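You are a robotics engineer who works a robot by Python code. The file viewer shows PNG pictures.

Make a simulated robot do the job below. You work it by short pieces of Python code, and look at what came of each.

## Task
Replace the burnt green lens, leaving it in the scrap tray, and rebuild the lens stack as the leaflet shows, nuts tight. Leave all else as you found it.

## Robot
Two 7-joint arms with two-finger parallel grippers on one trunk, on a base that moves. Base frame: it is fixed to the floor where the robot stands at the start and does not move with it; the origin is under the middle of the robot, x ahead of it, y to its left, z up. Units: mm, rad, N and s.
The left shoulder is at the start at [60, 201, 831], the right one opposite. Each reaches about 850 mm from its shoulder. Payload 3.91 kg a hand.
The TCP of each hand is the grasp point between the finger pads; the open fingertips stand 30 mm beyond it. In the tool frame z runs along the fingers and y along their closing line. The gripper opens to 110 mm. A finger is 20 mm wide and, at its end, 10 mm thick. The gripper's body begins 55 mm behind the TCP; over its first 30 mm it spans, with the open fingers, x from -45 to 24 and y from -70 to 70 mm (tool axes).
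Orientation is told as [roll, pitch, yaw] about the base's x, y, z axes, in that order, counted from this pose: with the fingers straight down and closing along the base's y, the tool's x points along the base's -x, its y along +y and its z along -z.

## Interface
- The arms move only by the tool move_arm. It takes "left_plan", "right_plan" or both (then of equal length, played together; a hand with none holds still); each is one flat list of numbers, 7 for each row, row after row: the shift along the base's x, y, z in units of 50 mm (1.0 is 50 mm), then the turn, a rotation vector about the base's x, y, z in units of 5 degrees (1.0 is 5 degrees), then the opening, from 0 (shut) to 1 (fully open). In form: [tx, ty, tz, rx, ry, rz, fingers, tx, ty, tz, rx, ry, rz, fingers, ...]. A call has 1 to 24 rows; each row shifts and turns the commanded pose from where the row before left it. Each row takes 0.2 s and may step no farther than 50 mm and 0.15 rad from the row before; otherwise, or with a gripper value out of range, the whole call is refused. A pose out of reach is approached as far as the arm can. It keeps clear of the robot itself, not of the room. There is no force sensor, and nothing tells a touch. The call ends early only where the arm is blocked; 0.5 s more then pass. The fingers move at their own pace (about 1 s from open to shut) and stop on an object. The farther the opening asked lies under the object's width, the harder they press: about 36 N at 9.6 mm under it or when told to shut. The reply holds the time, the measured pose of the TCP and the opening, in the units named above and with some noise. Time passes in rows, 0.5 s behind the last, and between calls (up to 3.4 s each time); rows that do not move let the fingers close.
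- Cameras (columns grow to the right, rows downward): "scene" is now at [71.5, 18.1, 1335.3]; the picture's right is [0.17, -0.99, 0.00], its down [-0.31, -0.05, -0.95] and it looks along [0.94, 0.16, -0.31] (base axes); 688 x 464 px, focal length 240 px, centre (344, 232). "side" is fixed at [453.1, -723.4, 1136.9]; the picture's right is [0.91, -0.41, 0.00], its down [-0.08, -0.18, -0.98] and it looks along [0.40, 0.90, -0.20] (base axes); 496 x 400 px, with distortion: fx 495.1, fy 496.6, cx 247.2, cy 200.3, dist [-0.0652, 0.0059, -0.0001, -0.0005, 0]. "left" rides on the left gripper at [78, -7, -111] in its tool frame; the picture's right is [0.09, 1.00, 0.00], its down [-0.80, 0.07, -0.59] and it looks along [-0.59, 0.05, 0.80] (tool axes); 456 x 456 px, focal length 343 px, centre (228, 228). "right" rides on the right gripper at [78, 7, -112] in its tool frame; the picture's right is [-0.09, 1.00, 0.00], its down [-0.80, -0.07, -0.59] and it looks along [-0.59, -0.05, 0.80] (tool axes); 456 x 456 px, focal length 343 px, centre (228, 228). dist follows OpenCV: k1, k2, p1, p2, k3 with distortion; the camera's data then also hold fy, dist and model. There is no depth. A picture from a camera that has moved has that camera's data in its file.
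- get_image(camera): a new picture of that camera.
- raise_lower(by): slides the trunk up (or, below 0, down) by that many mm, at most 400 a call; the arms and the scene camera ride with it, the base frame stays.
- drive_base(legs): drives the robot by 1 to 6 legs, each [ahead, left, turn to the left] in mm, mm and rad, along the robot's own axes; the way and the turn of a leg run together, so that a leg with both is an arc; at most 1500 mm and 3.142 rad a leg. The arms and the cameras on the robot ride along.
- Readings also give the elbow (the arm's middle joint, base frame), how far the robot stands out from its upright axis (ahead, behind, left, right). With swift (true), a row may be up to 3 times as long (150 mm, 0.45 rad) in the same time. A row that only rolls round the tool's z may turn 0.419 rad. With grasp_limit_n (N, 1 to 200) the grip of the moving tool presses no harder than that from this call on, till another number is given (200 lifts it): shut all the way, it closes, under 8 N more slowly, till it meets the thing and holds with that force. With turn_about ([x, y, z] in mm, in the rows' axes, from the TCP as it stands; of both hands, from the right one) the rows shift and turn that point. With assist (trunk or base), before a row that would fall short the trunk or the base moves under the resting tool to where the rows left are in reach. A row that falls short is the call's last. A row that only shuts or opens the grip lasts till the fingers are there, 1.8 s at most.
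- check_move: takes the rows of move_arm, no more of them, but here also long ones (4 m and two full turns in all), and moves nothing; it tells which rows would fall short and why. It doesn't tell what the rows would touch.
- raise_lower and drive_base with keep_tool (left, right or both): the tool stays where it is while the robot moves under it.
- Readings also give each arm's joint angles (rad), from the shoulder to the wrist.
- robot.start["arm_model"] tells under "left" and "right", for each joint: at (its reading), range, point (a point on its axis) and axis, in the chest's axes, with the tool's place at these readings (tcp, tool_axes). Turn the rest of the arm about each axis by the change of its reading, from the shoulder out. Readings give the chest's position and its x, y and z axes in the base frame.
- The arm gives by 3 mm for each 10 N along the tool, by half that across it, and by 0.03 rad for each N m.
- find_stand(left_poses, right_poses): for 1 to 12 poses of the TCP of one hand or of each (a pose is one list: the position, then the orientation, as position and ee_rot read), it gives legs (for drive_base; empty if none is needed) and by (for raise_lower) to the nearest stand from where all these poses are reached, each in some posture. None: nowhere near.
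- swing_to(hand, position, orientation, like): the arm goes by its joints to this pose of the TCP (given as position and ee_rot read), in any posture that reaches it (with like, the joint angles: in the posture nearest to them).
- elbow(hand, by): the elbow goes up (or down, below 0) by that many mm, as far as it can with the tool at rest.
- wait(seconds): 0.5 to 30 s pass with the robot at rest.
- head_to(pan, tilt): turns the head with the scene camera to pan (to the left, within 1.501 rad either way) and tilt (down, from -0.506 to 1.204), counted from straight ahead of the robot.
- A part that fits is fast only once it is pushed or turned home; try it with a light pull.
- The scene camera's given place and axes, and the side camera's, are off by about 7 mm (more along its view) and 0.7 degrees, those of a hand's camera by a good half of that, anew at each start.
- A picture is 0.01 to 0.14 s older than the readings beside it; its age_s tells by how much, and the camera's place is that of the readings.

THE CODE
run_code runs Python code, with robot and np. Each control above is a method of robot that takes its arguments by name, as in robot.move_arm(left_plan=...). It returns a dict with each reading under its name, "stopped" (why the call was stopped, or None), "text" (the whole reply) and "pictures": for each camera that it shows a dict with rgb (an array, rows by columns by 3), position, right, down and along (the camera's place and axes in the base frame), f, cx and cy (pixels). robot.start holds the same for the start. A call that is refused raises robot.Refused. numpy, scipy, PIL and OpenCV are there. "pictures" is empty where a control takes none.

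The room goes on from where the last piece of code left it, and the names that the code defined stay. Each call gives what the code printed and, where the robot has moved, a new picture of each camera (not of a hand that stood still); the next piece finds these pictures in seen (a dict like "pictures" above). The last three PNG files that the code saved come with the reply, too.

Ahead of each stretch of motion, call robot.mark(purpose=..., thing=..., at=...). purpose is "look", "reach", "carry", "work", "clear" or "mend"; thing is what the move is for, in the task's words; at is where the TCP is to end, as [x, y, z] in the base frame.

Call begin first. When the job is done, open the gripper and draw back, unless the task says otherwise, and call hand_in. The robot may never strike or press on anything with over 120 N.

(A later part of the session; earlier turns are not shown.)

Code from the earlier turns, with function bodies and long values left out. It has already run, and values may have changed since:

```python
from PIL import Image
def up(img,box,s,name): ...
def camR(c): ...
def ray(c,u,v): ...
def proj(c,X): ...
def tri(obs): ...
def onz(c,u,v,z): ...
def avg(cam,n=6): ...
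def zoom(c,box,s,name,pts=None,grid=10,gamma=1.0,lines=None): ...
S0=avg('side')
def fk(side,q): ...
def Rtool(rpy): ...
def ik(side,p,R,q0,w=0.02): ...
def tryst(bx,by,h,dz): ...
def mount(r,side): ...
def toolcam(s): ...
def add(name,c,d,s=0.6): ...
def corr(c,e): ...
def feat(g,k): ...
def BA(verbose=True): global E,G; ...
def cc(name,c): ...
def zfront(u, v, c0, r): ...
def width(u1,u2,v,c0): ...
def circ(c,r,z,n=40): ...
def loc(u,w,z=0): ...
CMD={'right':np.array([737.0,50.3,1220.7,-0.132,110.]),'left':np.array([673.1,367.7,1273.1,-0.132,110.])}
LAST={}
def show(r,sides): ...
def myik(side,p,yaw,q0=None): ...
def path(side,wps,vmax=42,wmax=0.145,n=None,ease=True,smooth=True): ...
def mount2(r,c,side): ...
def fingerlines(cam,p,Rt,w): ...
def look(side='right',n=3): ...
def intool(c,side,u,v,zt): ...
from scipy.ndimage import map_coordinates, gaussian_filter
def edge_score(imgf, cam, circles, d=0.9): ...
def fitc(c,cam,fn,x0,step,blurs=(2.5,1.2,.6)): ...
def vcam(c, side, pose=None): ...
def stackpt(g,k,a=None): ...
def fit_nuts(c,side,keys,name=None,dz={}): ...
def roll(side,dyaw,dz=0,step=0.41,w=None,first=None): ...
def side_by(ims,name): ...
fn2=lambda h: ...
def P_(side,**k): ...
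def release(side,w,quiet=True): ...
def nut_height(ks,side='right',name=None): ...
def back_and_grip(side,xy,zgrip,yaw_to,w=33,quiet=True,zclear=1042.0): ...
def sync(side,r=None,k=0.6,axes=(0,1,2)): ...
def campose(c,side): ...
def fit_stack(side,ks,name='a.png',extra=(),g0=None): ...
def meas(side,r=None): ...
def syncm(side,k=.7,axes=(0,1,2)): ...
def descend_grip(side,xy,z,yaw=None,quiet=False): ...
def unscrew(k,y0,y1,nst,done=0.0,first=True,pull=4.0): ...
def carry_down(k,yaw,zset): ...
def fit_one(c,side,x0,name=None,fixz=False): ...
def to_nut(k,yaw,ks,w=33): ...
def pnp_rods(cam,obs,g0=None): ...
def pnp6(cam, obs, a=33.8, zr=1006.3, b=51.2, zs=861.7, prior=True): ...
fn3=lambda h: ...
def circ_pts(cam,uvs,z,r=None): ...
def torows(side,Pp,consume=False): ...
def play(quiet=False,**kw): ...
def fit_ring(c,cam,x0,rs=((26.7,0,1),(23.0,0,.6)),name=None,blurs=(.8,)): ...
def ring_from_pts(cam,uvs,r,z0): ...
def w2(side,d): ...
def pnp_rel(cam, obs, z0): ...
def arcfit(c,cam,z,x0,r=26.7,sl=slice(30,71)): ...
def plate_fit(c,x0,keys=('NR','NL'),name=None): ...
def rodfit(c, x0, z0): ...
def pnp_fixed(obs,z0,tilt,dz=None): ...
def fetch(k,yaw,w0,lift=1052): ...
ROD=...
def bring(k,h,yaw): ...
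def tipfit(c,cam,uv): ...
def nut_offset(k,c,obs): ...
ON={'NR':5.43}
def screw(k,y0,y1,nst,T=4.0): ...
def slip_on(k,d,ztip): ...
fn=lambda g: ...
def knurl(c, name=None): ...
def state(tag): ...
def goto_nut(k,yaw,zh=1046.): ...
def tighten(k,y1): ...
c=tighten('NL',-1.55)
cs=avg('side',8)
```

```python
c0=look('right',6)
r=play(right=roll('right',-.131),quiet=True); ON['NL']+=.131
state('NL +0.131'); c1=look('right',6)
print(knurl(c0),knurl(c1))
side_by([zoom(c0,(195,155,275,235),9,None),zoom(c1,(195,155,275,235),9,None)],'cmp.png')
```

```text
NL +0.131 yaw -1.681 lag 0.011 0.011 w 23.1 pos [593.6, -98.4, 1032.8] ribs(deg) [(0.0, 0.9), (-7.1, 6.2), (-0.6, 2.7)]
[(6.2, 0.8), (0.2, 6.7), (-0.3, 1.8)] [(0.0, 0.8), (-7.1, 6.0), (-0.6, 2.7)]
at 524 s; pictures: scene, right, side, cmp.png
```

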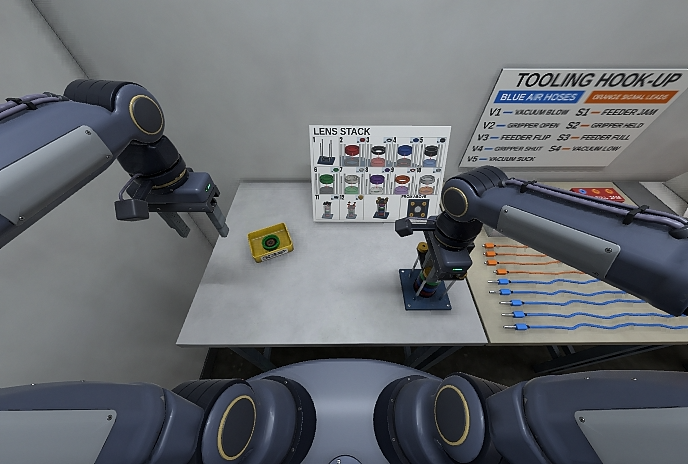

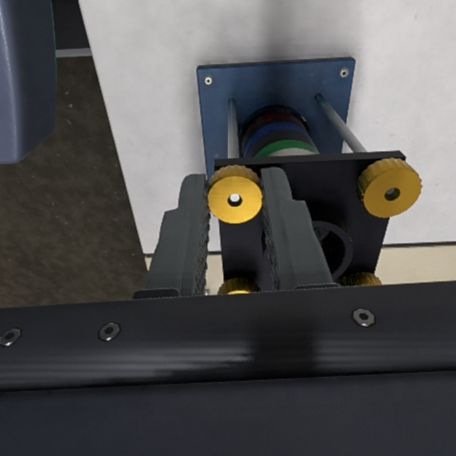

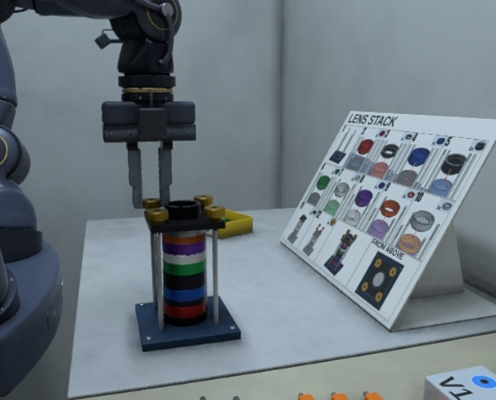

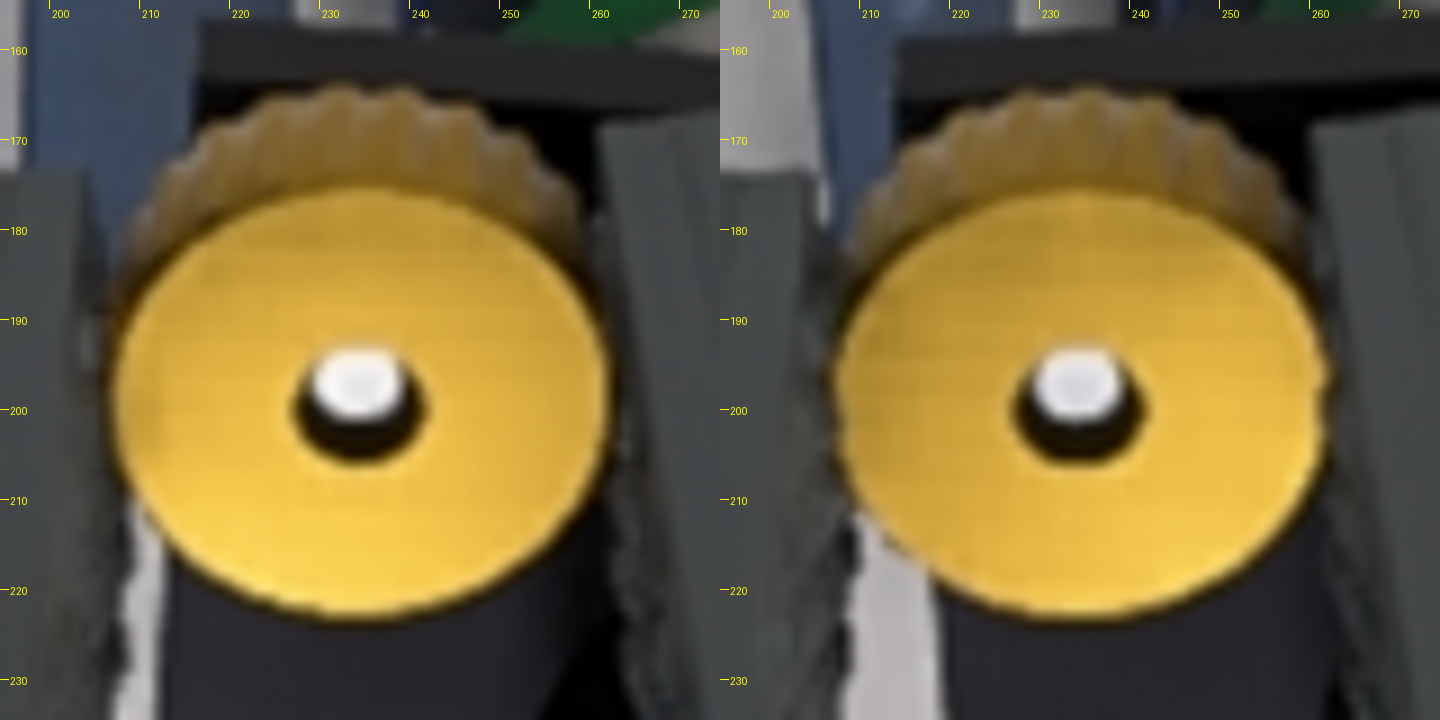

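```python
h=goto_nut('NR',2.93)
```

```text
NR rows 34 t 532.5 meas [ 584.2 -165.4 1046.5] cmd [ 584.7  -166.3  1046.      2.93   33.  ] nut [ 584.8 -166.5 1010.7] 1.1082976527373696 rot [0.003, -0.001, 2.941] q [0.044, -0.098, 0.138, 2.032, -0.356, 1.26, -2.862]
at 532 s; pictures: scene, right, side, nut.png
```

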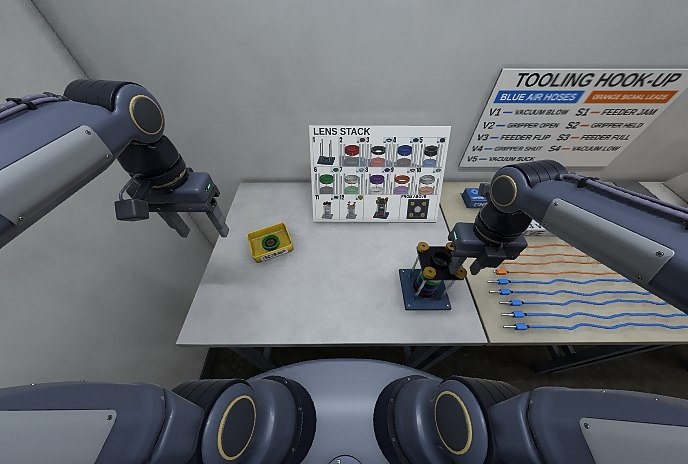

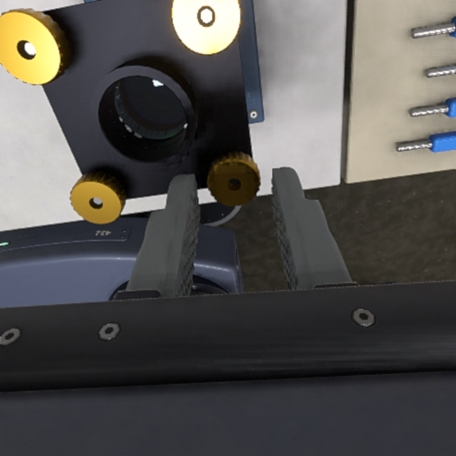

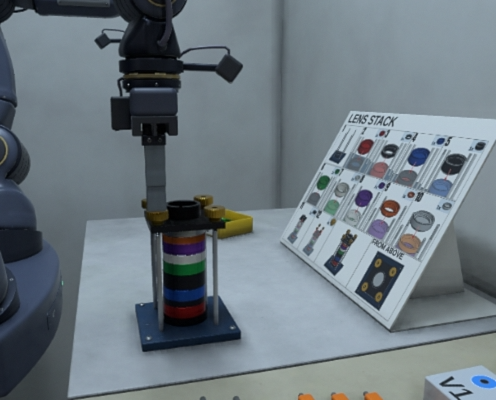

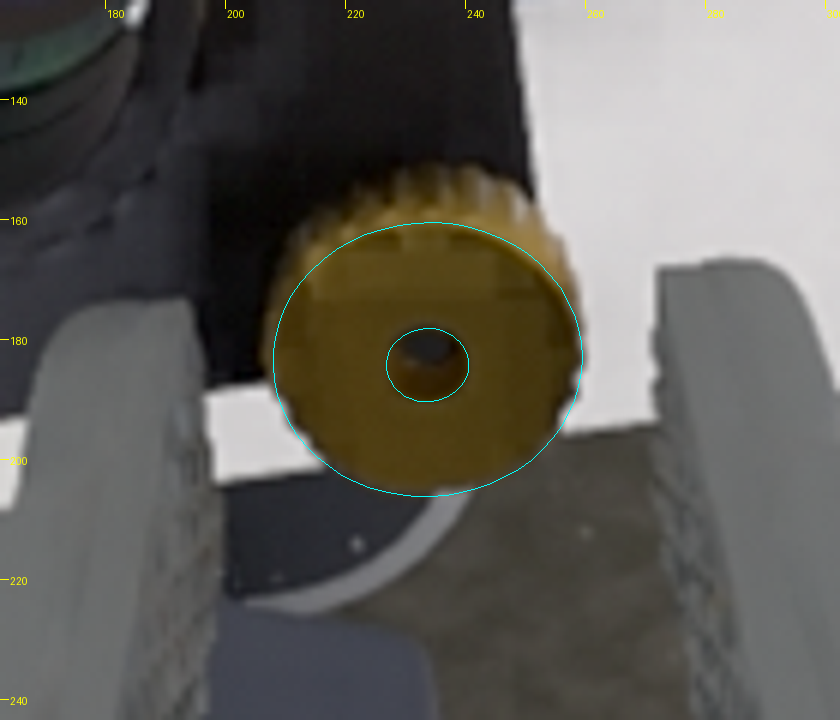

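```python
def nudge(k):
    c0=look('right',6)
    r=play(right=roll('right',-.131),quiet=True); ON[k]+=.131
    state(k+' +0.131'); c1=look('right',6)
    print(knurl(c0),knurl(c1))
    side_by([zoom(c0,(195,155,275,235),9,None),zoom(c1,(195,155,275,235),9,None)],'ribs.png')
c=tighten('NR',-1.65)
nudge('NR')
cs=avg('side',8)
side_by([zoom(S0,(135,185,230,240),8,None,gamma=.7),zoom(cs,(135,185,230,240),8,None,gamma=.7)],'cmp.png')
```

```text
NR gripped yaw 2.930 lag 0.010 0.007 w 23.0 pos [585.0, -166.3, 1032.0] ribs(deg) [(-5.5, 2.6), (-6.7, 2.1), (-1.4, 1.8)]
NR turns 4.19 [ 584.9 -166.  1031.6] [ 585.  -166.7 1032.2]
NR end yaw -1.650 lag 0.022 0.021 w 23.6 pos [585.1, -166.7, 1032.0] ribs(deg) [(-5.9, 2.2), (-2.7, 1.0), (5.9, 3.7)]
NR +0.131 yaw -1.781 lag 0.022 0.022 w 24.0 pos [585.1, -166.5, 1032.1] ribs(deg) [(1.1, 2.6), (-2.5, 0.8), (-2.2, 4.6)]
[(-5.9, 2.1), (-2.6, 0.9), (5.9, 3.7)] [(1.1, 2.7), (-2.5, 0.8), (-2.2, 4.8)]
at 538 s; pictures: scene, right, side, ribs.png, cmp.png
```

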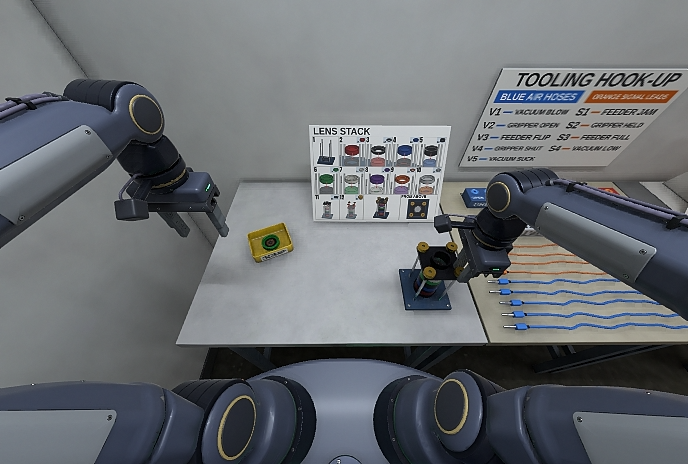

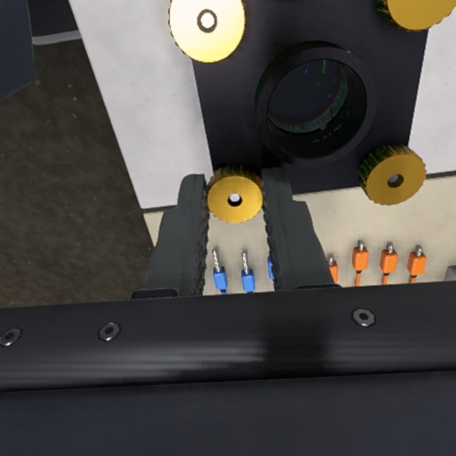

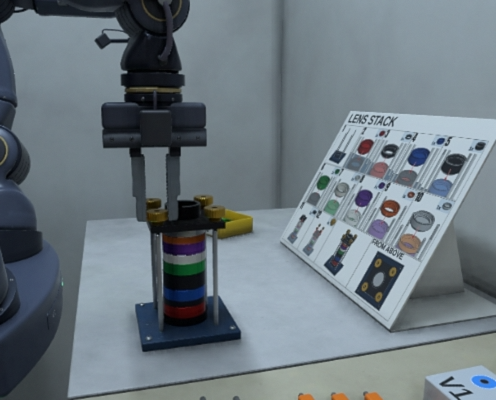

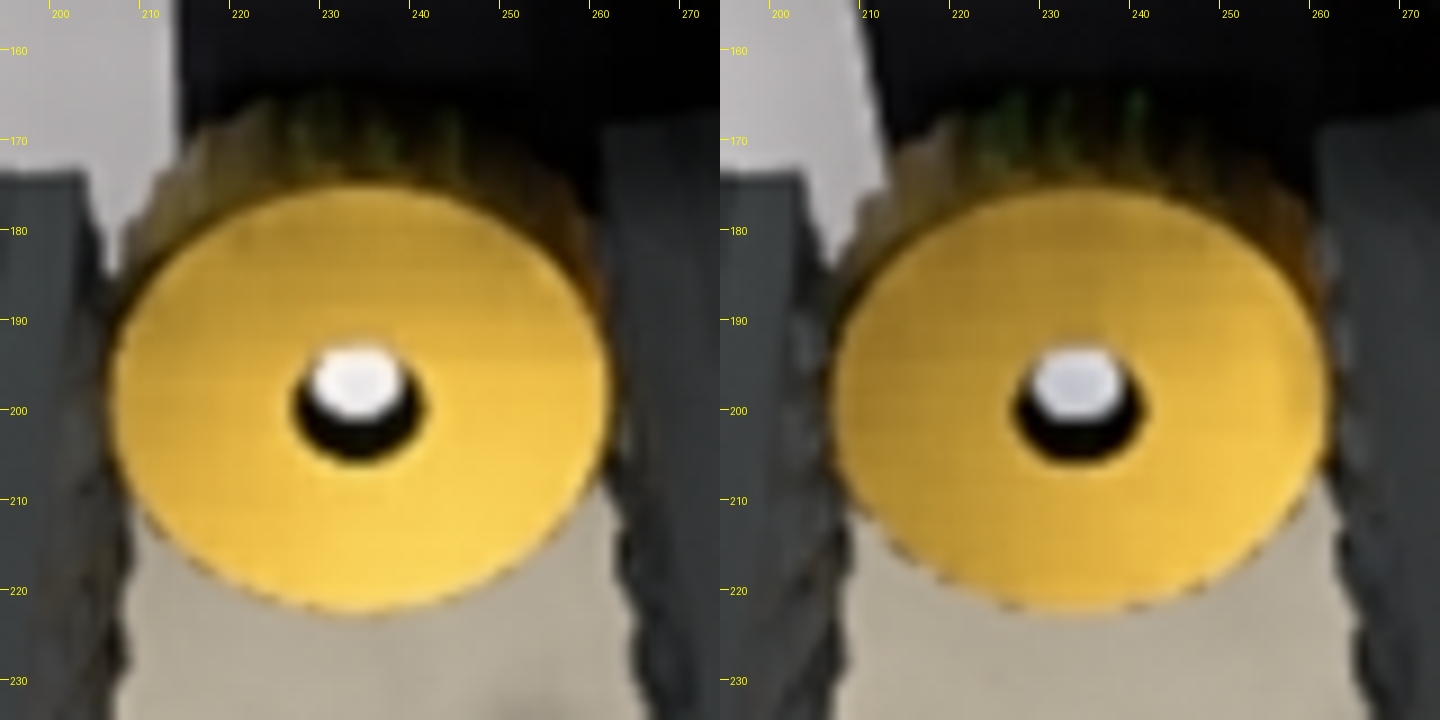

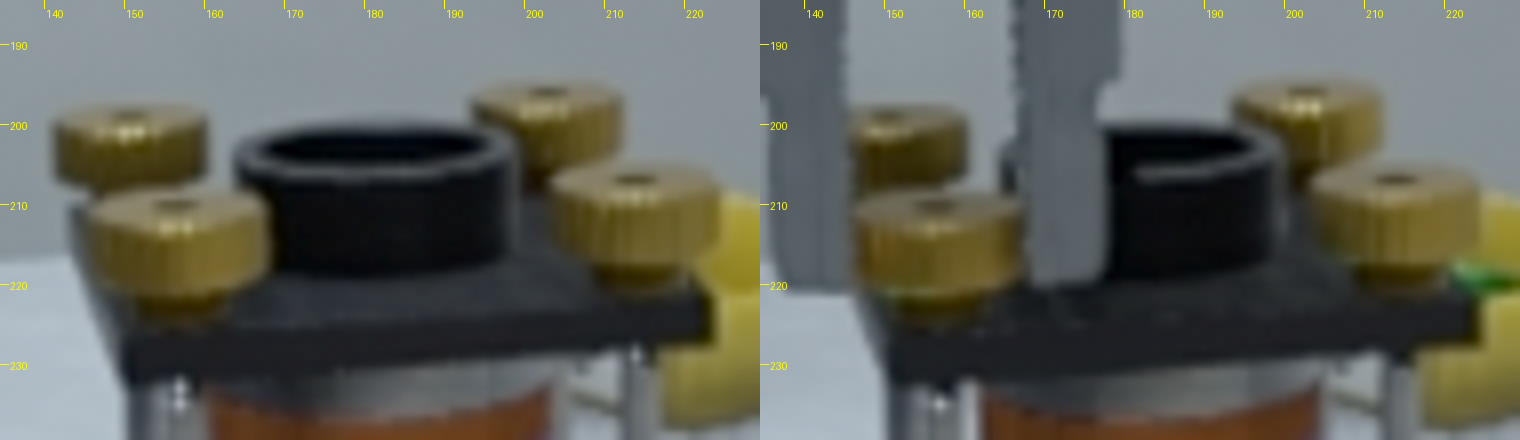

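```python
h=goto_nut('FL',2.98)
```

```text
FL rows 35 t 546.3 meas [ 662.4 -106.8 1045.4] cmd [ 661.   -107.3  1046.      2.98   33.  ] nut [ 659.6 -107.4 1010.7] 1.1230911633834733 rot [0.003, -0.004, 2.986] q [0.305, 0.204, 0.66, 1.84, -0.471, 1.304, -2.601]
at 546 s; pictures: scene, right, side, nut.png
```

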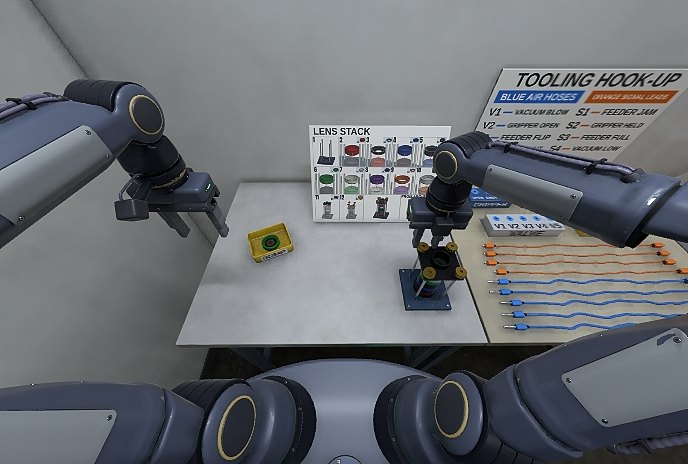

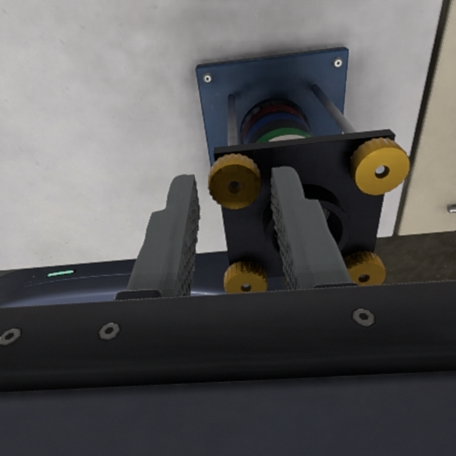

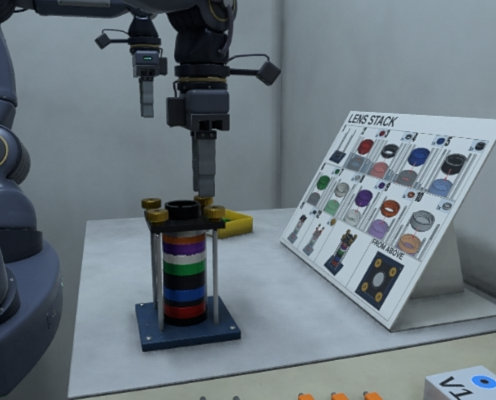

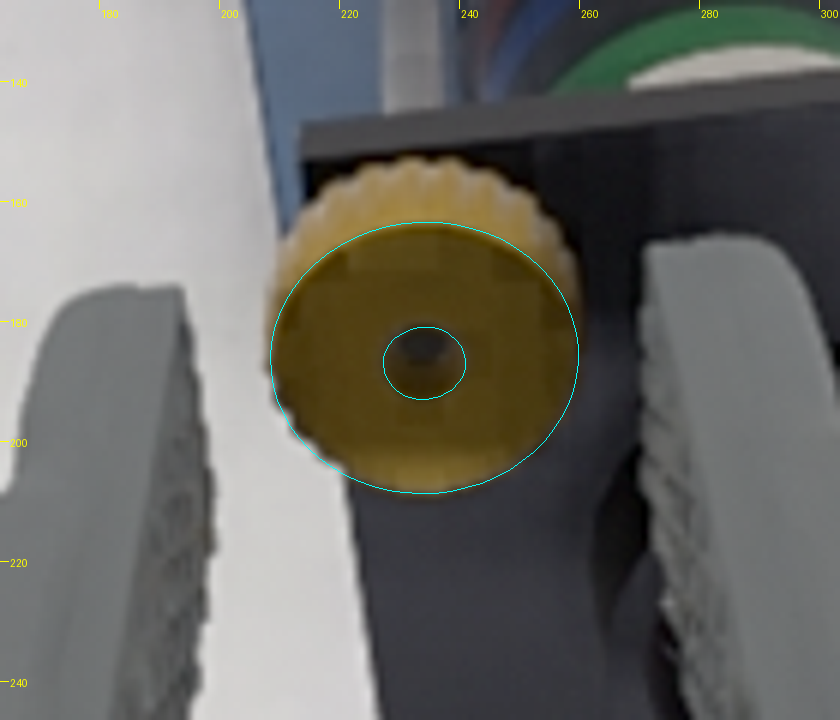

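```python
ROD['FL']=np.array([660.4,-107.3])
c=tighten('FL',-1.65)
nudge('FL')
cs=avg('side',8)
side_by([zoom(S0,(135,185,230,240),8,None,gamma=.7),zoom(cs,(135,185,230,240),8,None,gamma=.7)],'cmp.png')
```

```text
FL gripped yaw 2.980 lag 0.007 0.004 w 23.7 pos [659.9, -106.9, 1033.4] ribs(deg) [(-6.2, 0.9), (1.4, 5.5), (-5.4, 3.9)]
FL turns 4.19 [ 660.  -106.7 1033.2] [ 660.6 -108.3 1032.4]
FL end yaw -1.650 lag 0.015 0.015 w 23.1 pos [660.9, -109.5, 1032.3] ribs(deg) [(1.5, 2.1), (-2.3, 7.9), (-2.2, 0.6)]
FL +0.131 yaw -1.781 lag 0.023 0.021 w 23.5 pos [660.8, -109.0, 1032.2] ribs(deg) [(-5.1, 1.4), (5.1, 7.7), (3.6, 2.1)]
[(1.5, 2.0), (-2.3, 7.6), (-2.1, 0.6)] [(-5.1, 1.3), (5.1, 7.2), (3.6, 1.9)]
at 551 s; pictures: scene, right, side, ribs.png, cmp.png
```

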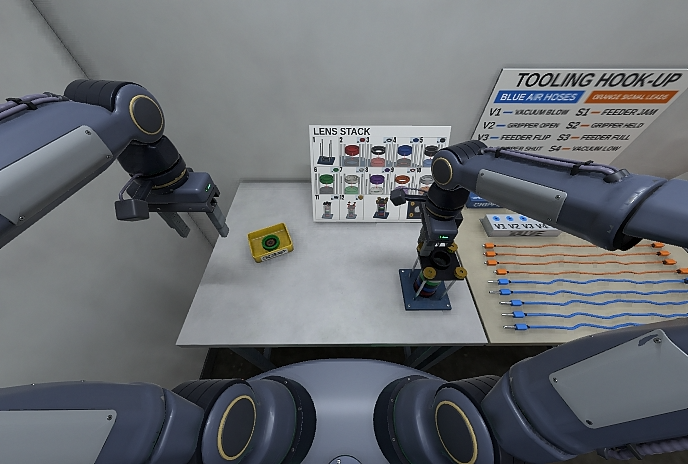

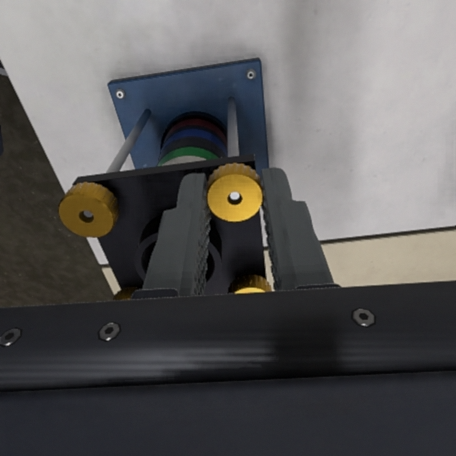

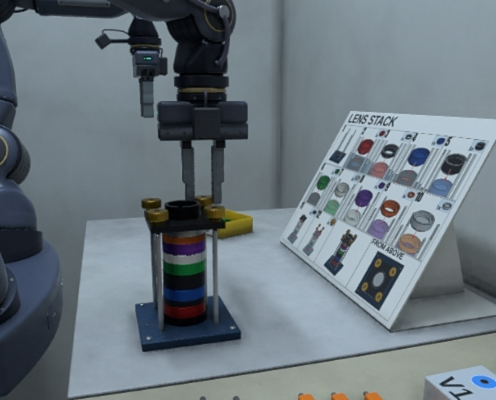

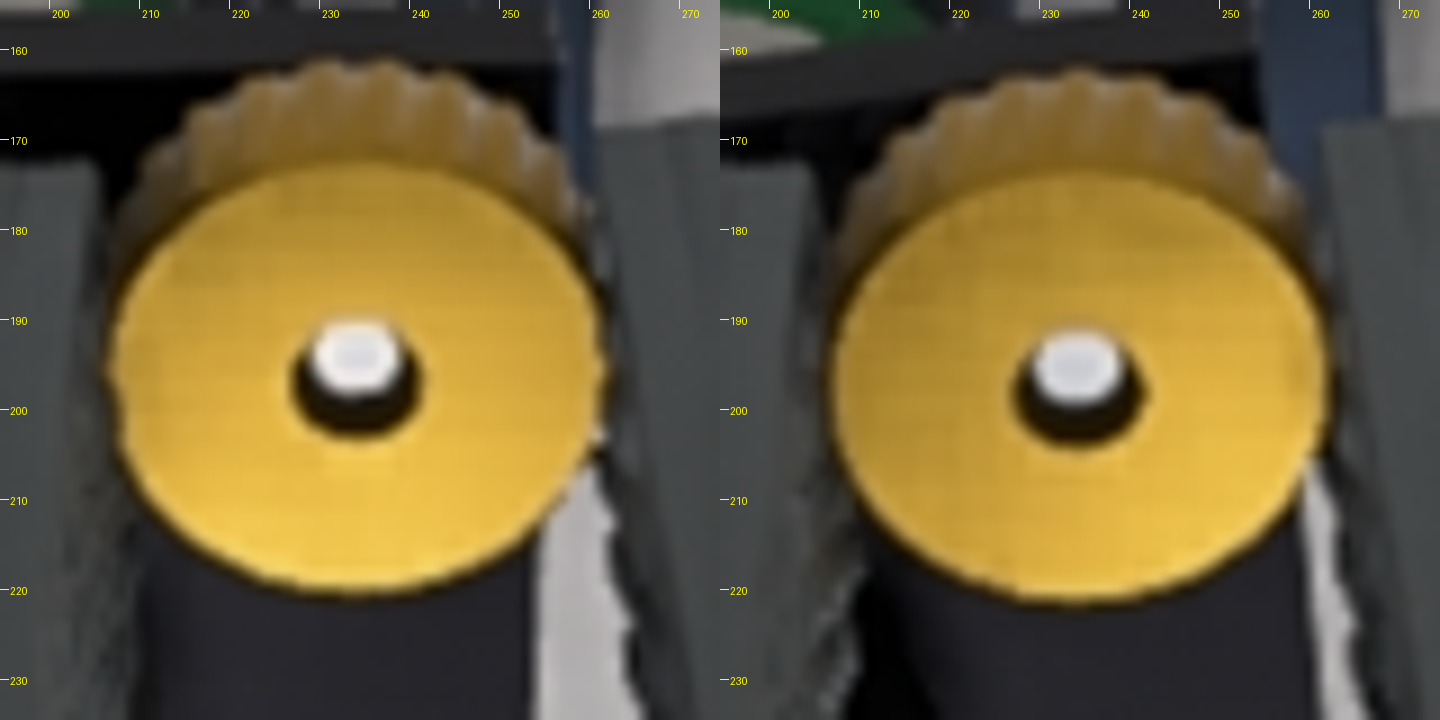

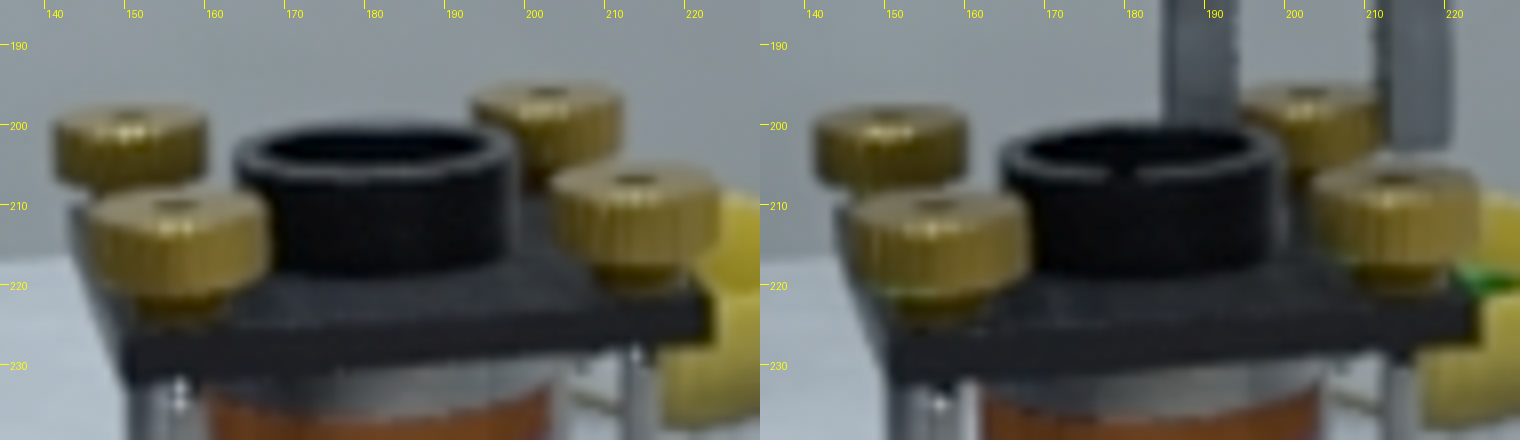

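```python
side='right'
end=[610.,-270.,1135.]
robot.mark(purpose='clear',thing='nut',at=end)
release(side,33)
a=P_(side,z=1056,dyaw=.1)
b=np.r_[645,-150,1110,-1.1,67]
e=np.r_[end,-.3,67]
rows=path(side,[a,b,e],vmax=30)
print(rows.round(1))
print(robot.check_move(right_plan=torows(side,rows))['text'])
r=play(right=rows)
cs=avg('side',10); sc=avg('scene',8)
side_by([zoom(S0,(125,180,265,360),5,None,gamma=.7),zoom(cs,(125,180,265,360),5,None,gamma=.7)],'cmp.png')
zoom(sc,(230,110,500,330),5,'scene_z.png',gamma=.85,grid=0)
zoom(cs,(270,105,496,335),5,'leaf.png',gamma=.85,grid=0)
```

```text
[[ 660.4 -107.3 1048.3   -1.7   33. ]
 [ 659.6 -109.5 1069.7   -1.6   67. ]
 [ 656.4 -117.9 1085.3   -1.4   67. ]
 [ 652.  -130.  1097.4   -1.3   67. ]
 [ 647.2 -143.7 1106.7   -1.2   67. ]
 [ 642.5 -157.7 1113.6   -1.    67. ]
 [ 637.3 -174.2 1120.    -0.9   67. ]
 [ 631.6 -193.4 1125.6   -0.7   67. ]
 [ 625.4 -215.  1130.3   -0.6   67. ]
 [ 618.7 -238.8 1133.5   -0.5   67. ]
 [ 613.  -259.3 1134.8   -0.4   67. ]
 [ 610.  -270.  1135.    -0.3   67. ]]
every row is in reach
t=555.0 right pos [ 611.1 -272.  1137.8] err [ 1.1 -2.   2.8] tilt 0.001 0.003 yaw -0.300 dyaw 0.013 w 67.4 q [0.079, -0.035, -0.045, 1.581, -0.347, 1.553, 0.031]
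at 555 s; pictures: scene, right, side, cmp.png, scene_z.png, leaf.png
```

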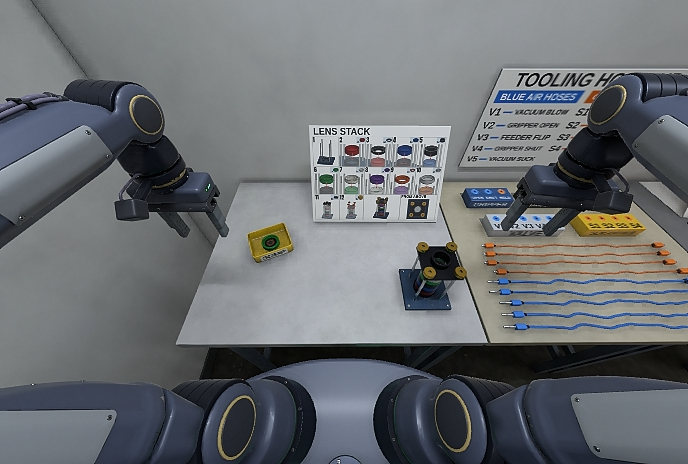

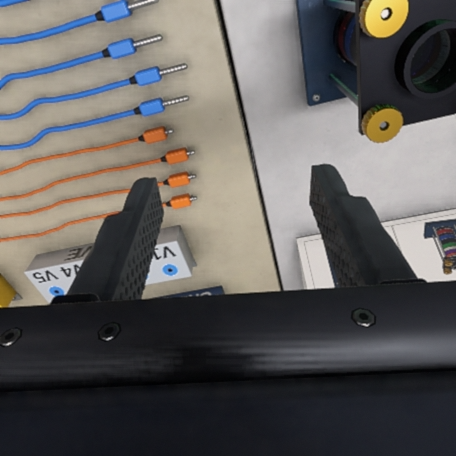

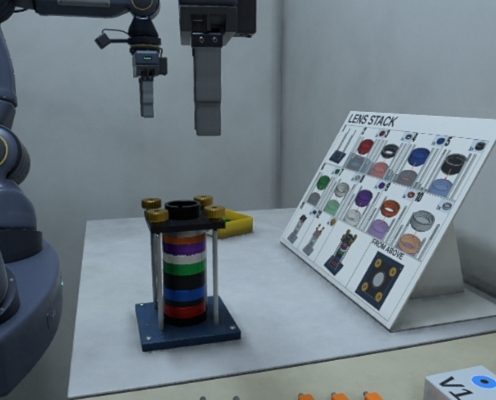

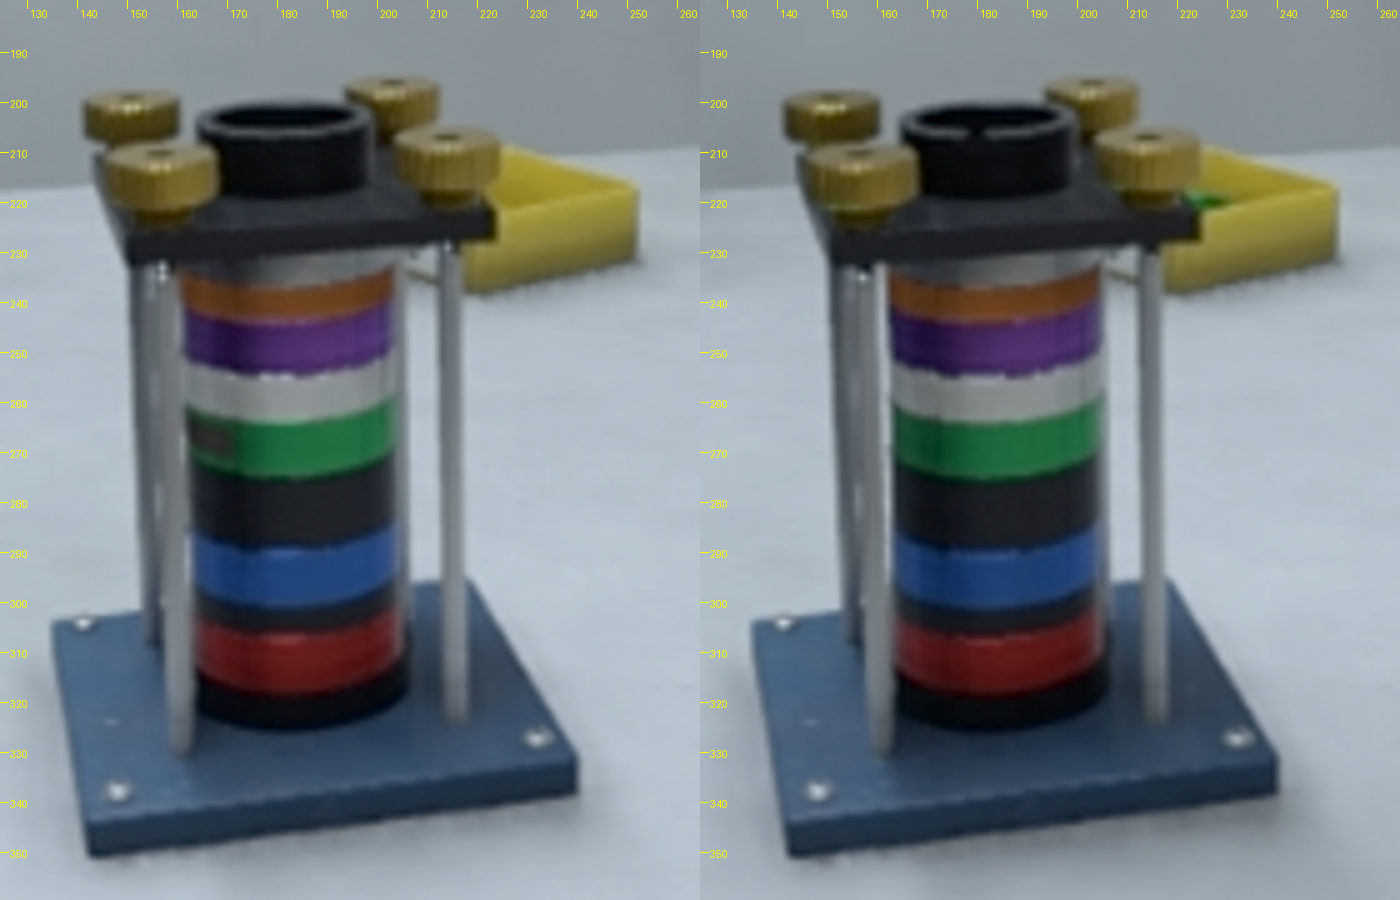

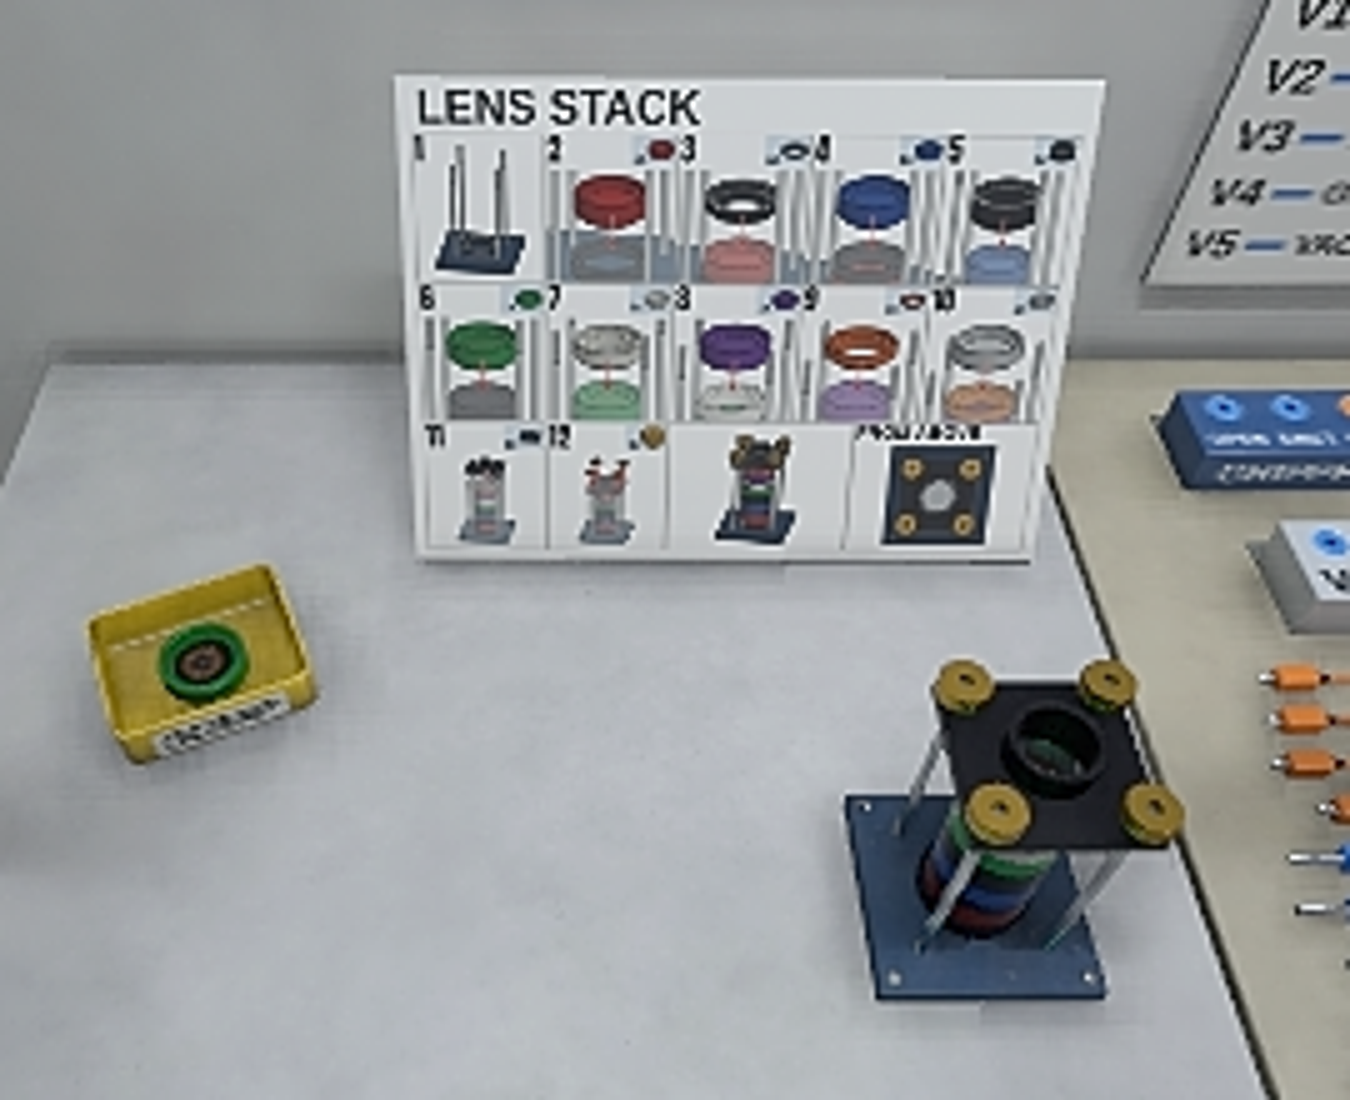

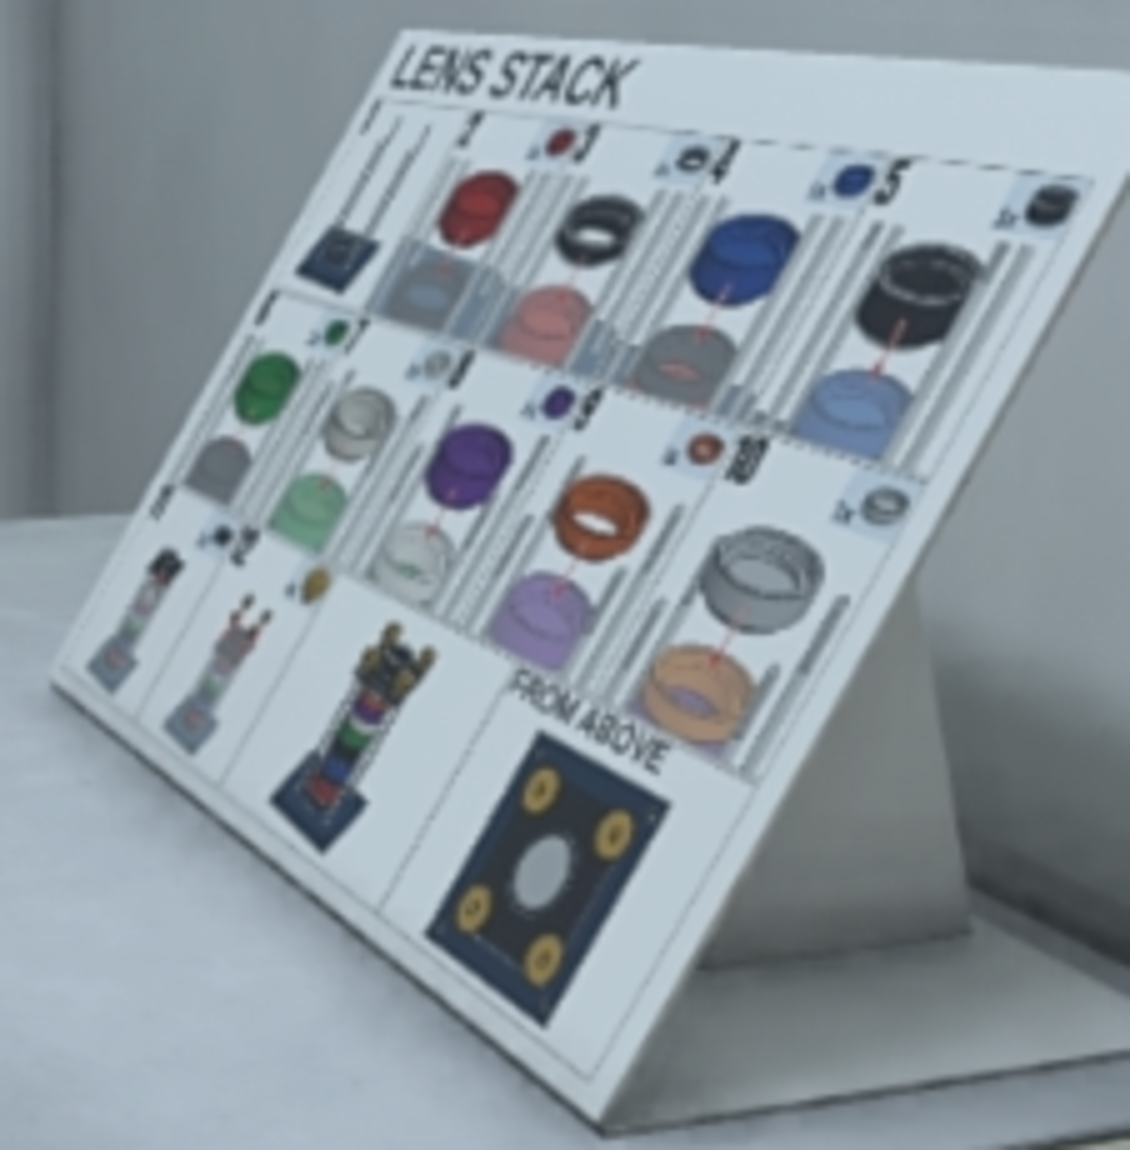

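```python
from scipy.optimize import minimize
cs=avg('side',16)
A=gaussian_filter(S0['rgb'].astype(float),(.7,.7,0)); B=gaussian_filter(cs['rgb'].astype(float),(.7,.7,0))
def shift(box):
    u0,v0,u1,v1=box; V,U=np.mgrid[v0:v1,u0:u1].astype(float)
    a=A[v0:v1,u0:u1].reshape(-1)
    def f(d):
        b=np.stack([map_coordinates(B[...,k],[V+d[1],U+d[0]],order=3) for k in range(3)],-1).reshape(-1)
        M=np.c_[b,np.ones_like(b)]; co=np.linalg.lstsq(M,a,rcond=None)[0]; return np.mean((M@co-a)**2)
    r=minimize(f,[.1,.1],method='Nelder-Mead',options=dict(xatol=.01,fatol=.001,initial_simplex=[[0,0],[.6,0],[0,.6]])); return r.x.round(2),round(r.fun**.5,1)
for n,b in dict(base=(132,325,243,353),red=(165,302,210,322),blue=(165,284,210,304),green=(176,259,210,279),white=(163,250,210,266),purple=(163,240,210,257),orange=(163,232,207,246),plate=(140,218,205,234),tube=(165,196,198,208),NL=(138,194,163,208),NR=(144,207,170,222),FL=(191,191,215,203),FR=(202,203,220,218),leaflet=(300,120,480,300),tray=(230,205,256,238)).items():
    print(n,*shift(b))
zoom(cs,(140,190,230,330),8,'stack.png',gamma=.7)
```

```text
base [0.17 0.15] 5.3
red [0.05 0.25] 2.2
blue [-0.07  0.35] 3.3
green [0.11 0.22] 4.8
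white [0.32 0.21] 7.8
purple [0.29 0.3 ] 6.1
orange [ 0.46 -0.04] 5.2
plate [0.53 0.06] 5.3
tube [0.37 0.13] 3.8
NL [-0.06 -0.07] 4.3
NR [0.28 0.06] 5.2
FL [-0.03 -0.05] 2.5
FR [0.03 0.04] 3.1
leaflet [0. 0.] 0.7
tray [ 0. -0.] 3.5
at 555 s; pictures: stack.png
```

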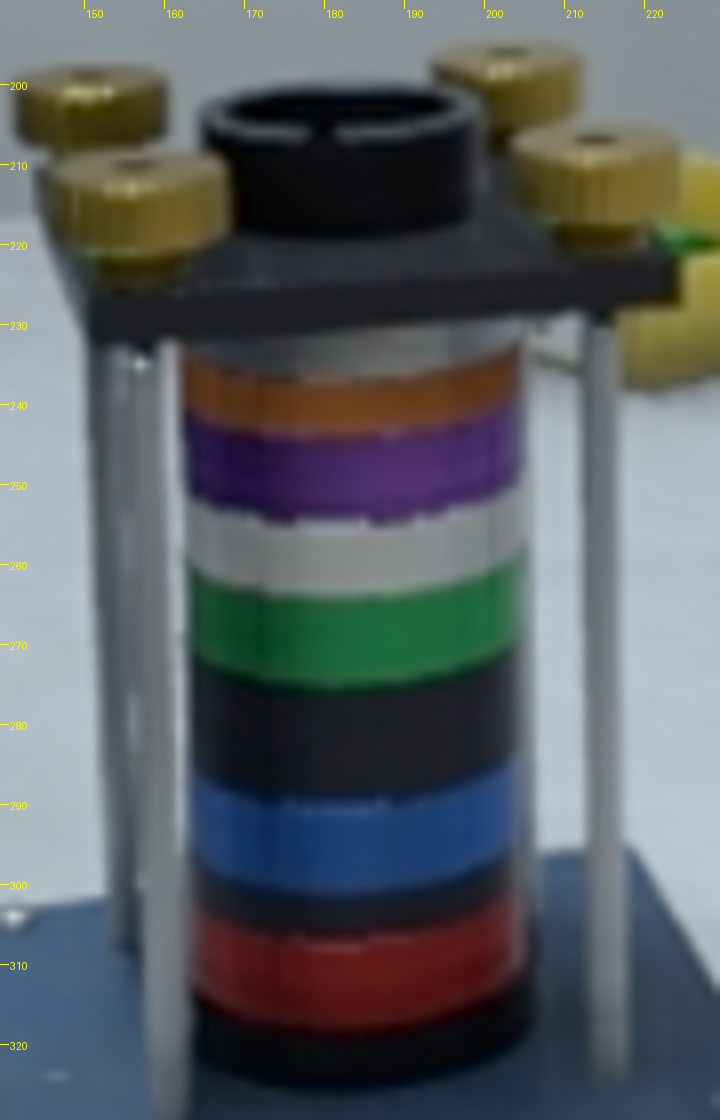

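Request:
hand_in()

```text
Handed in.
```

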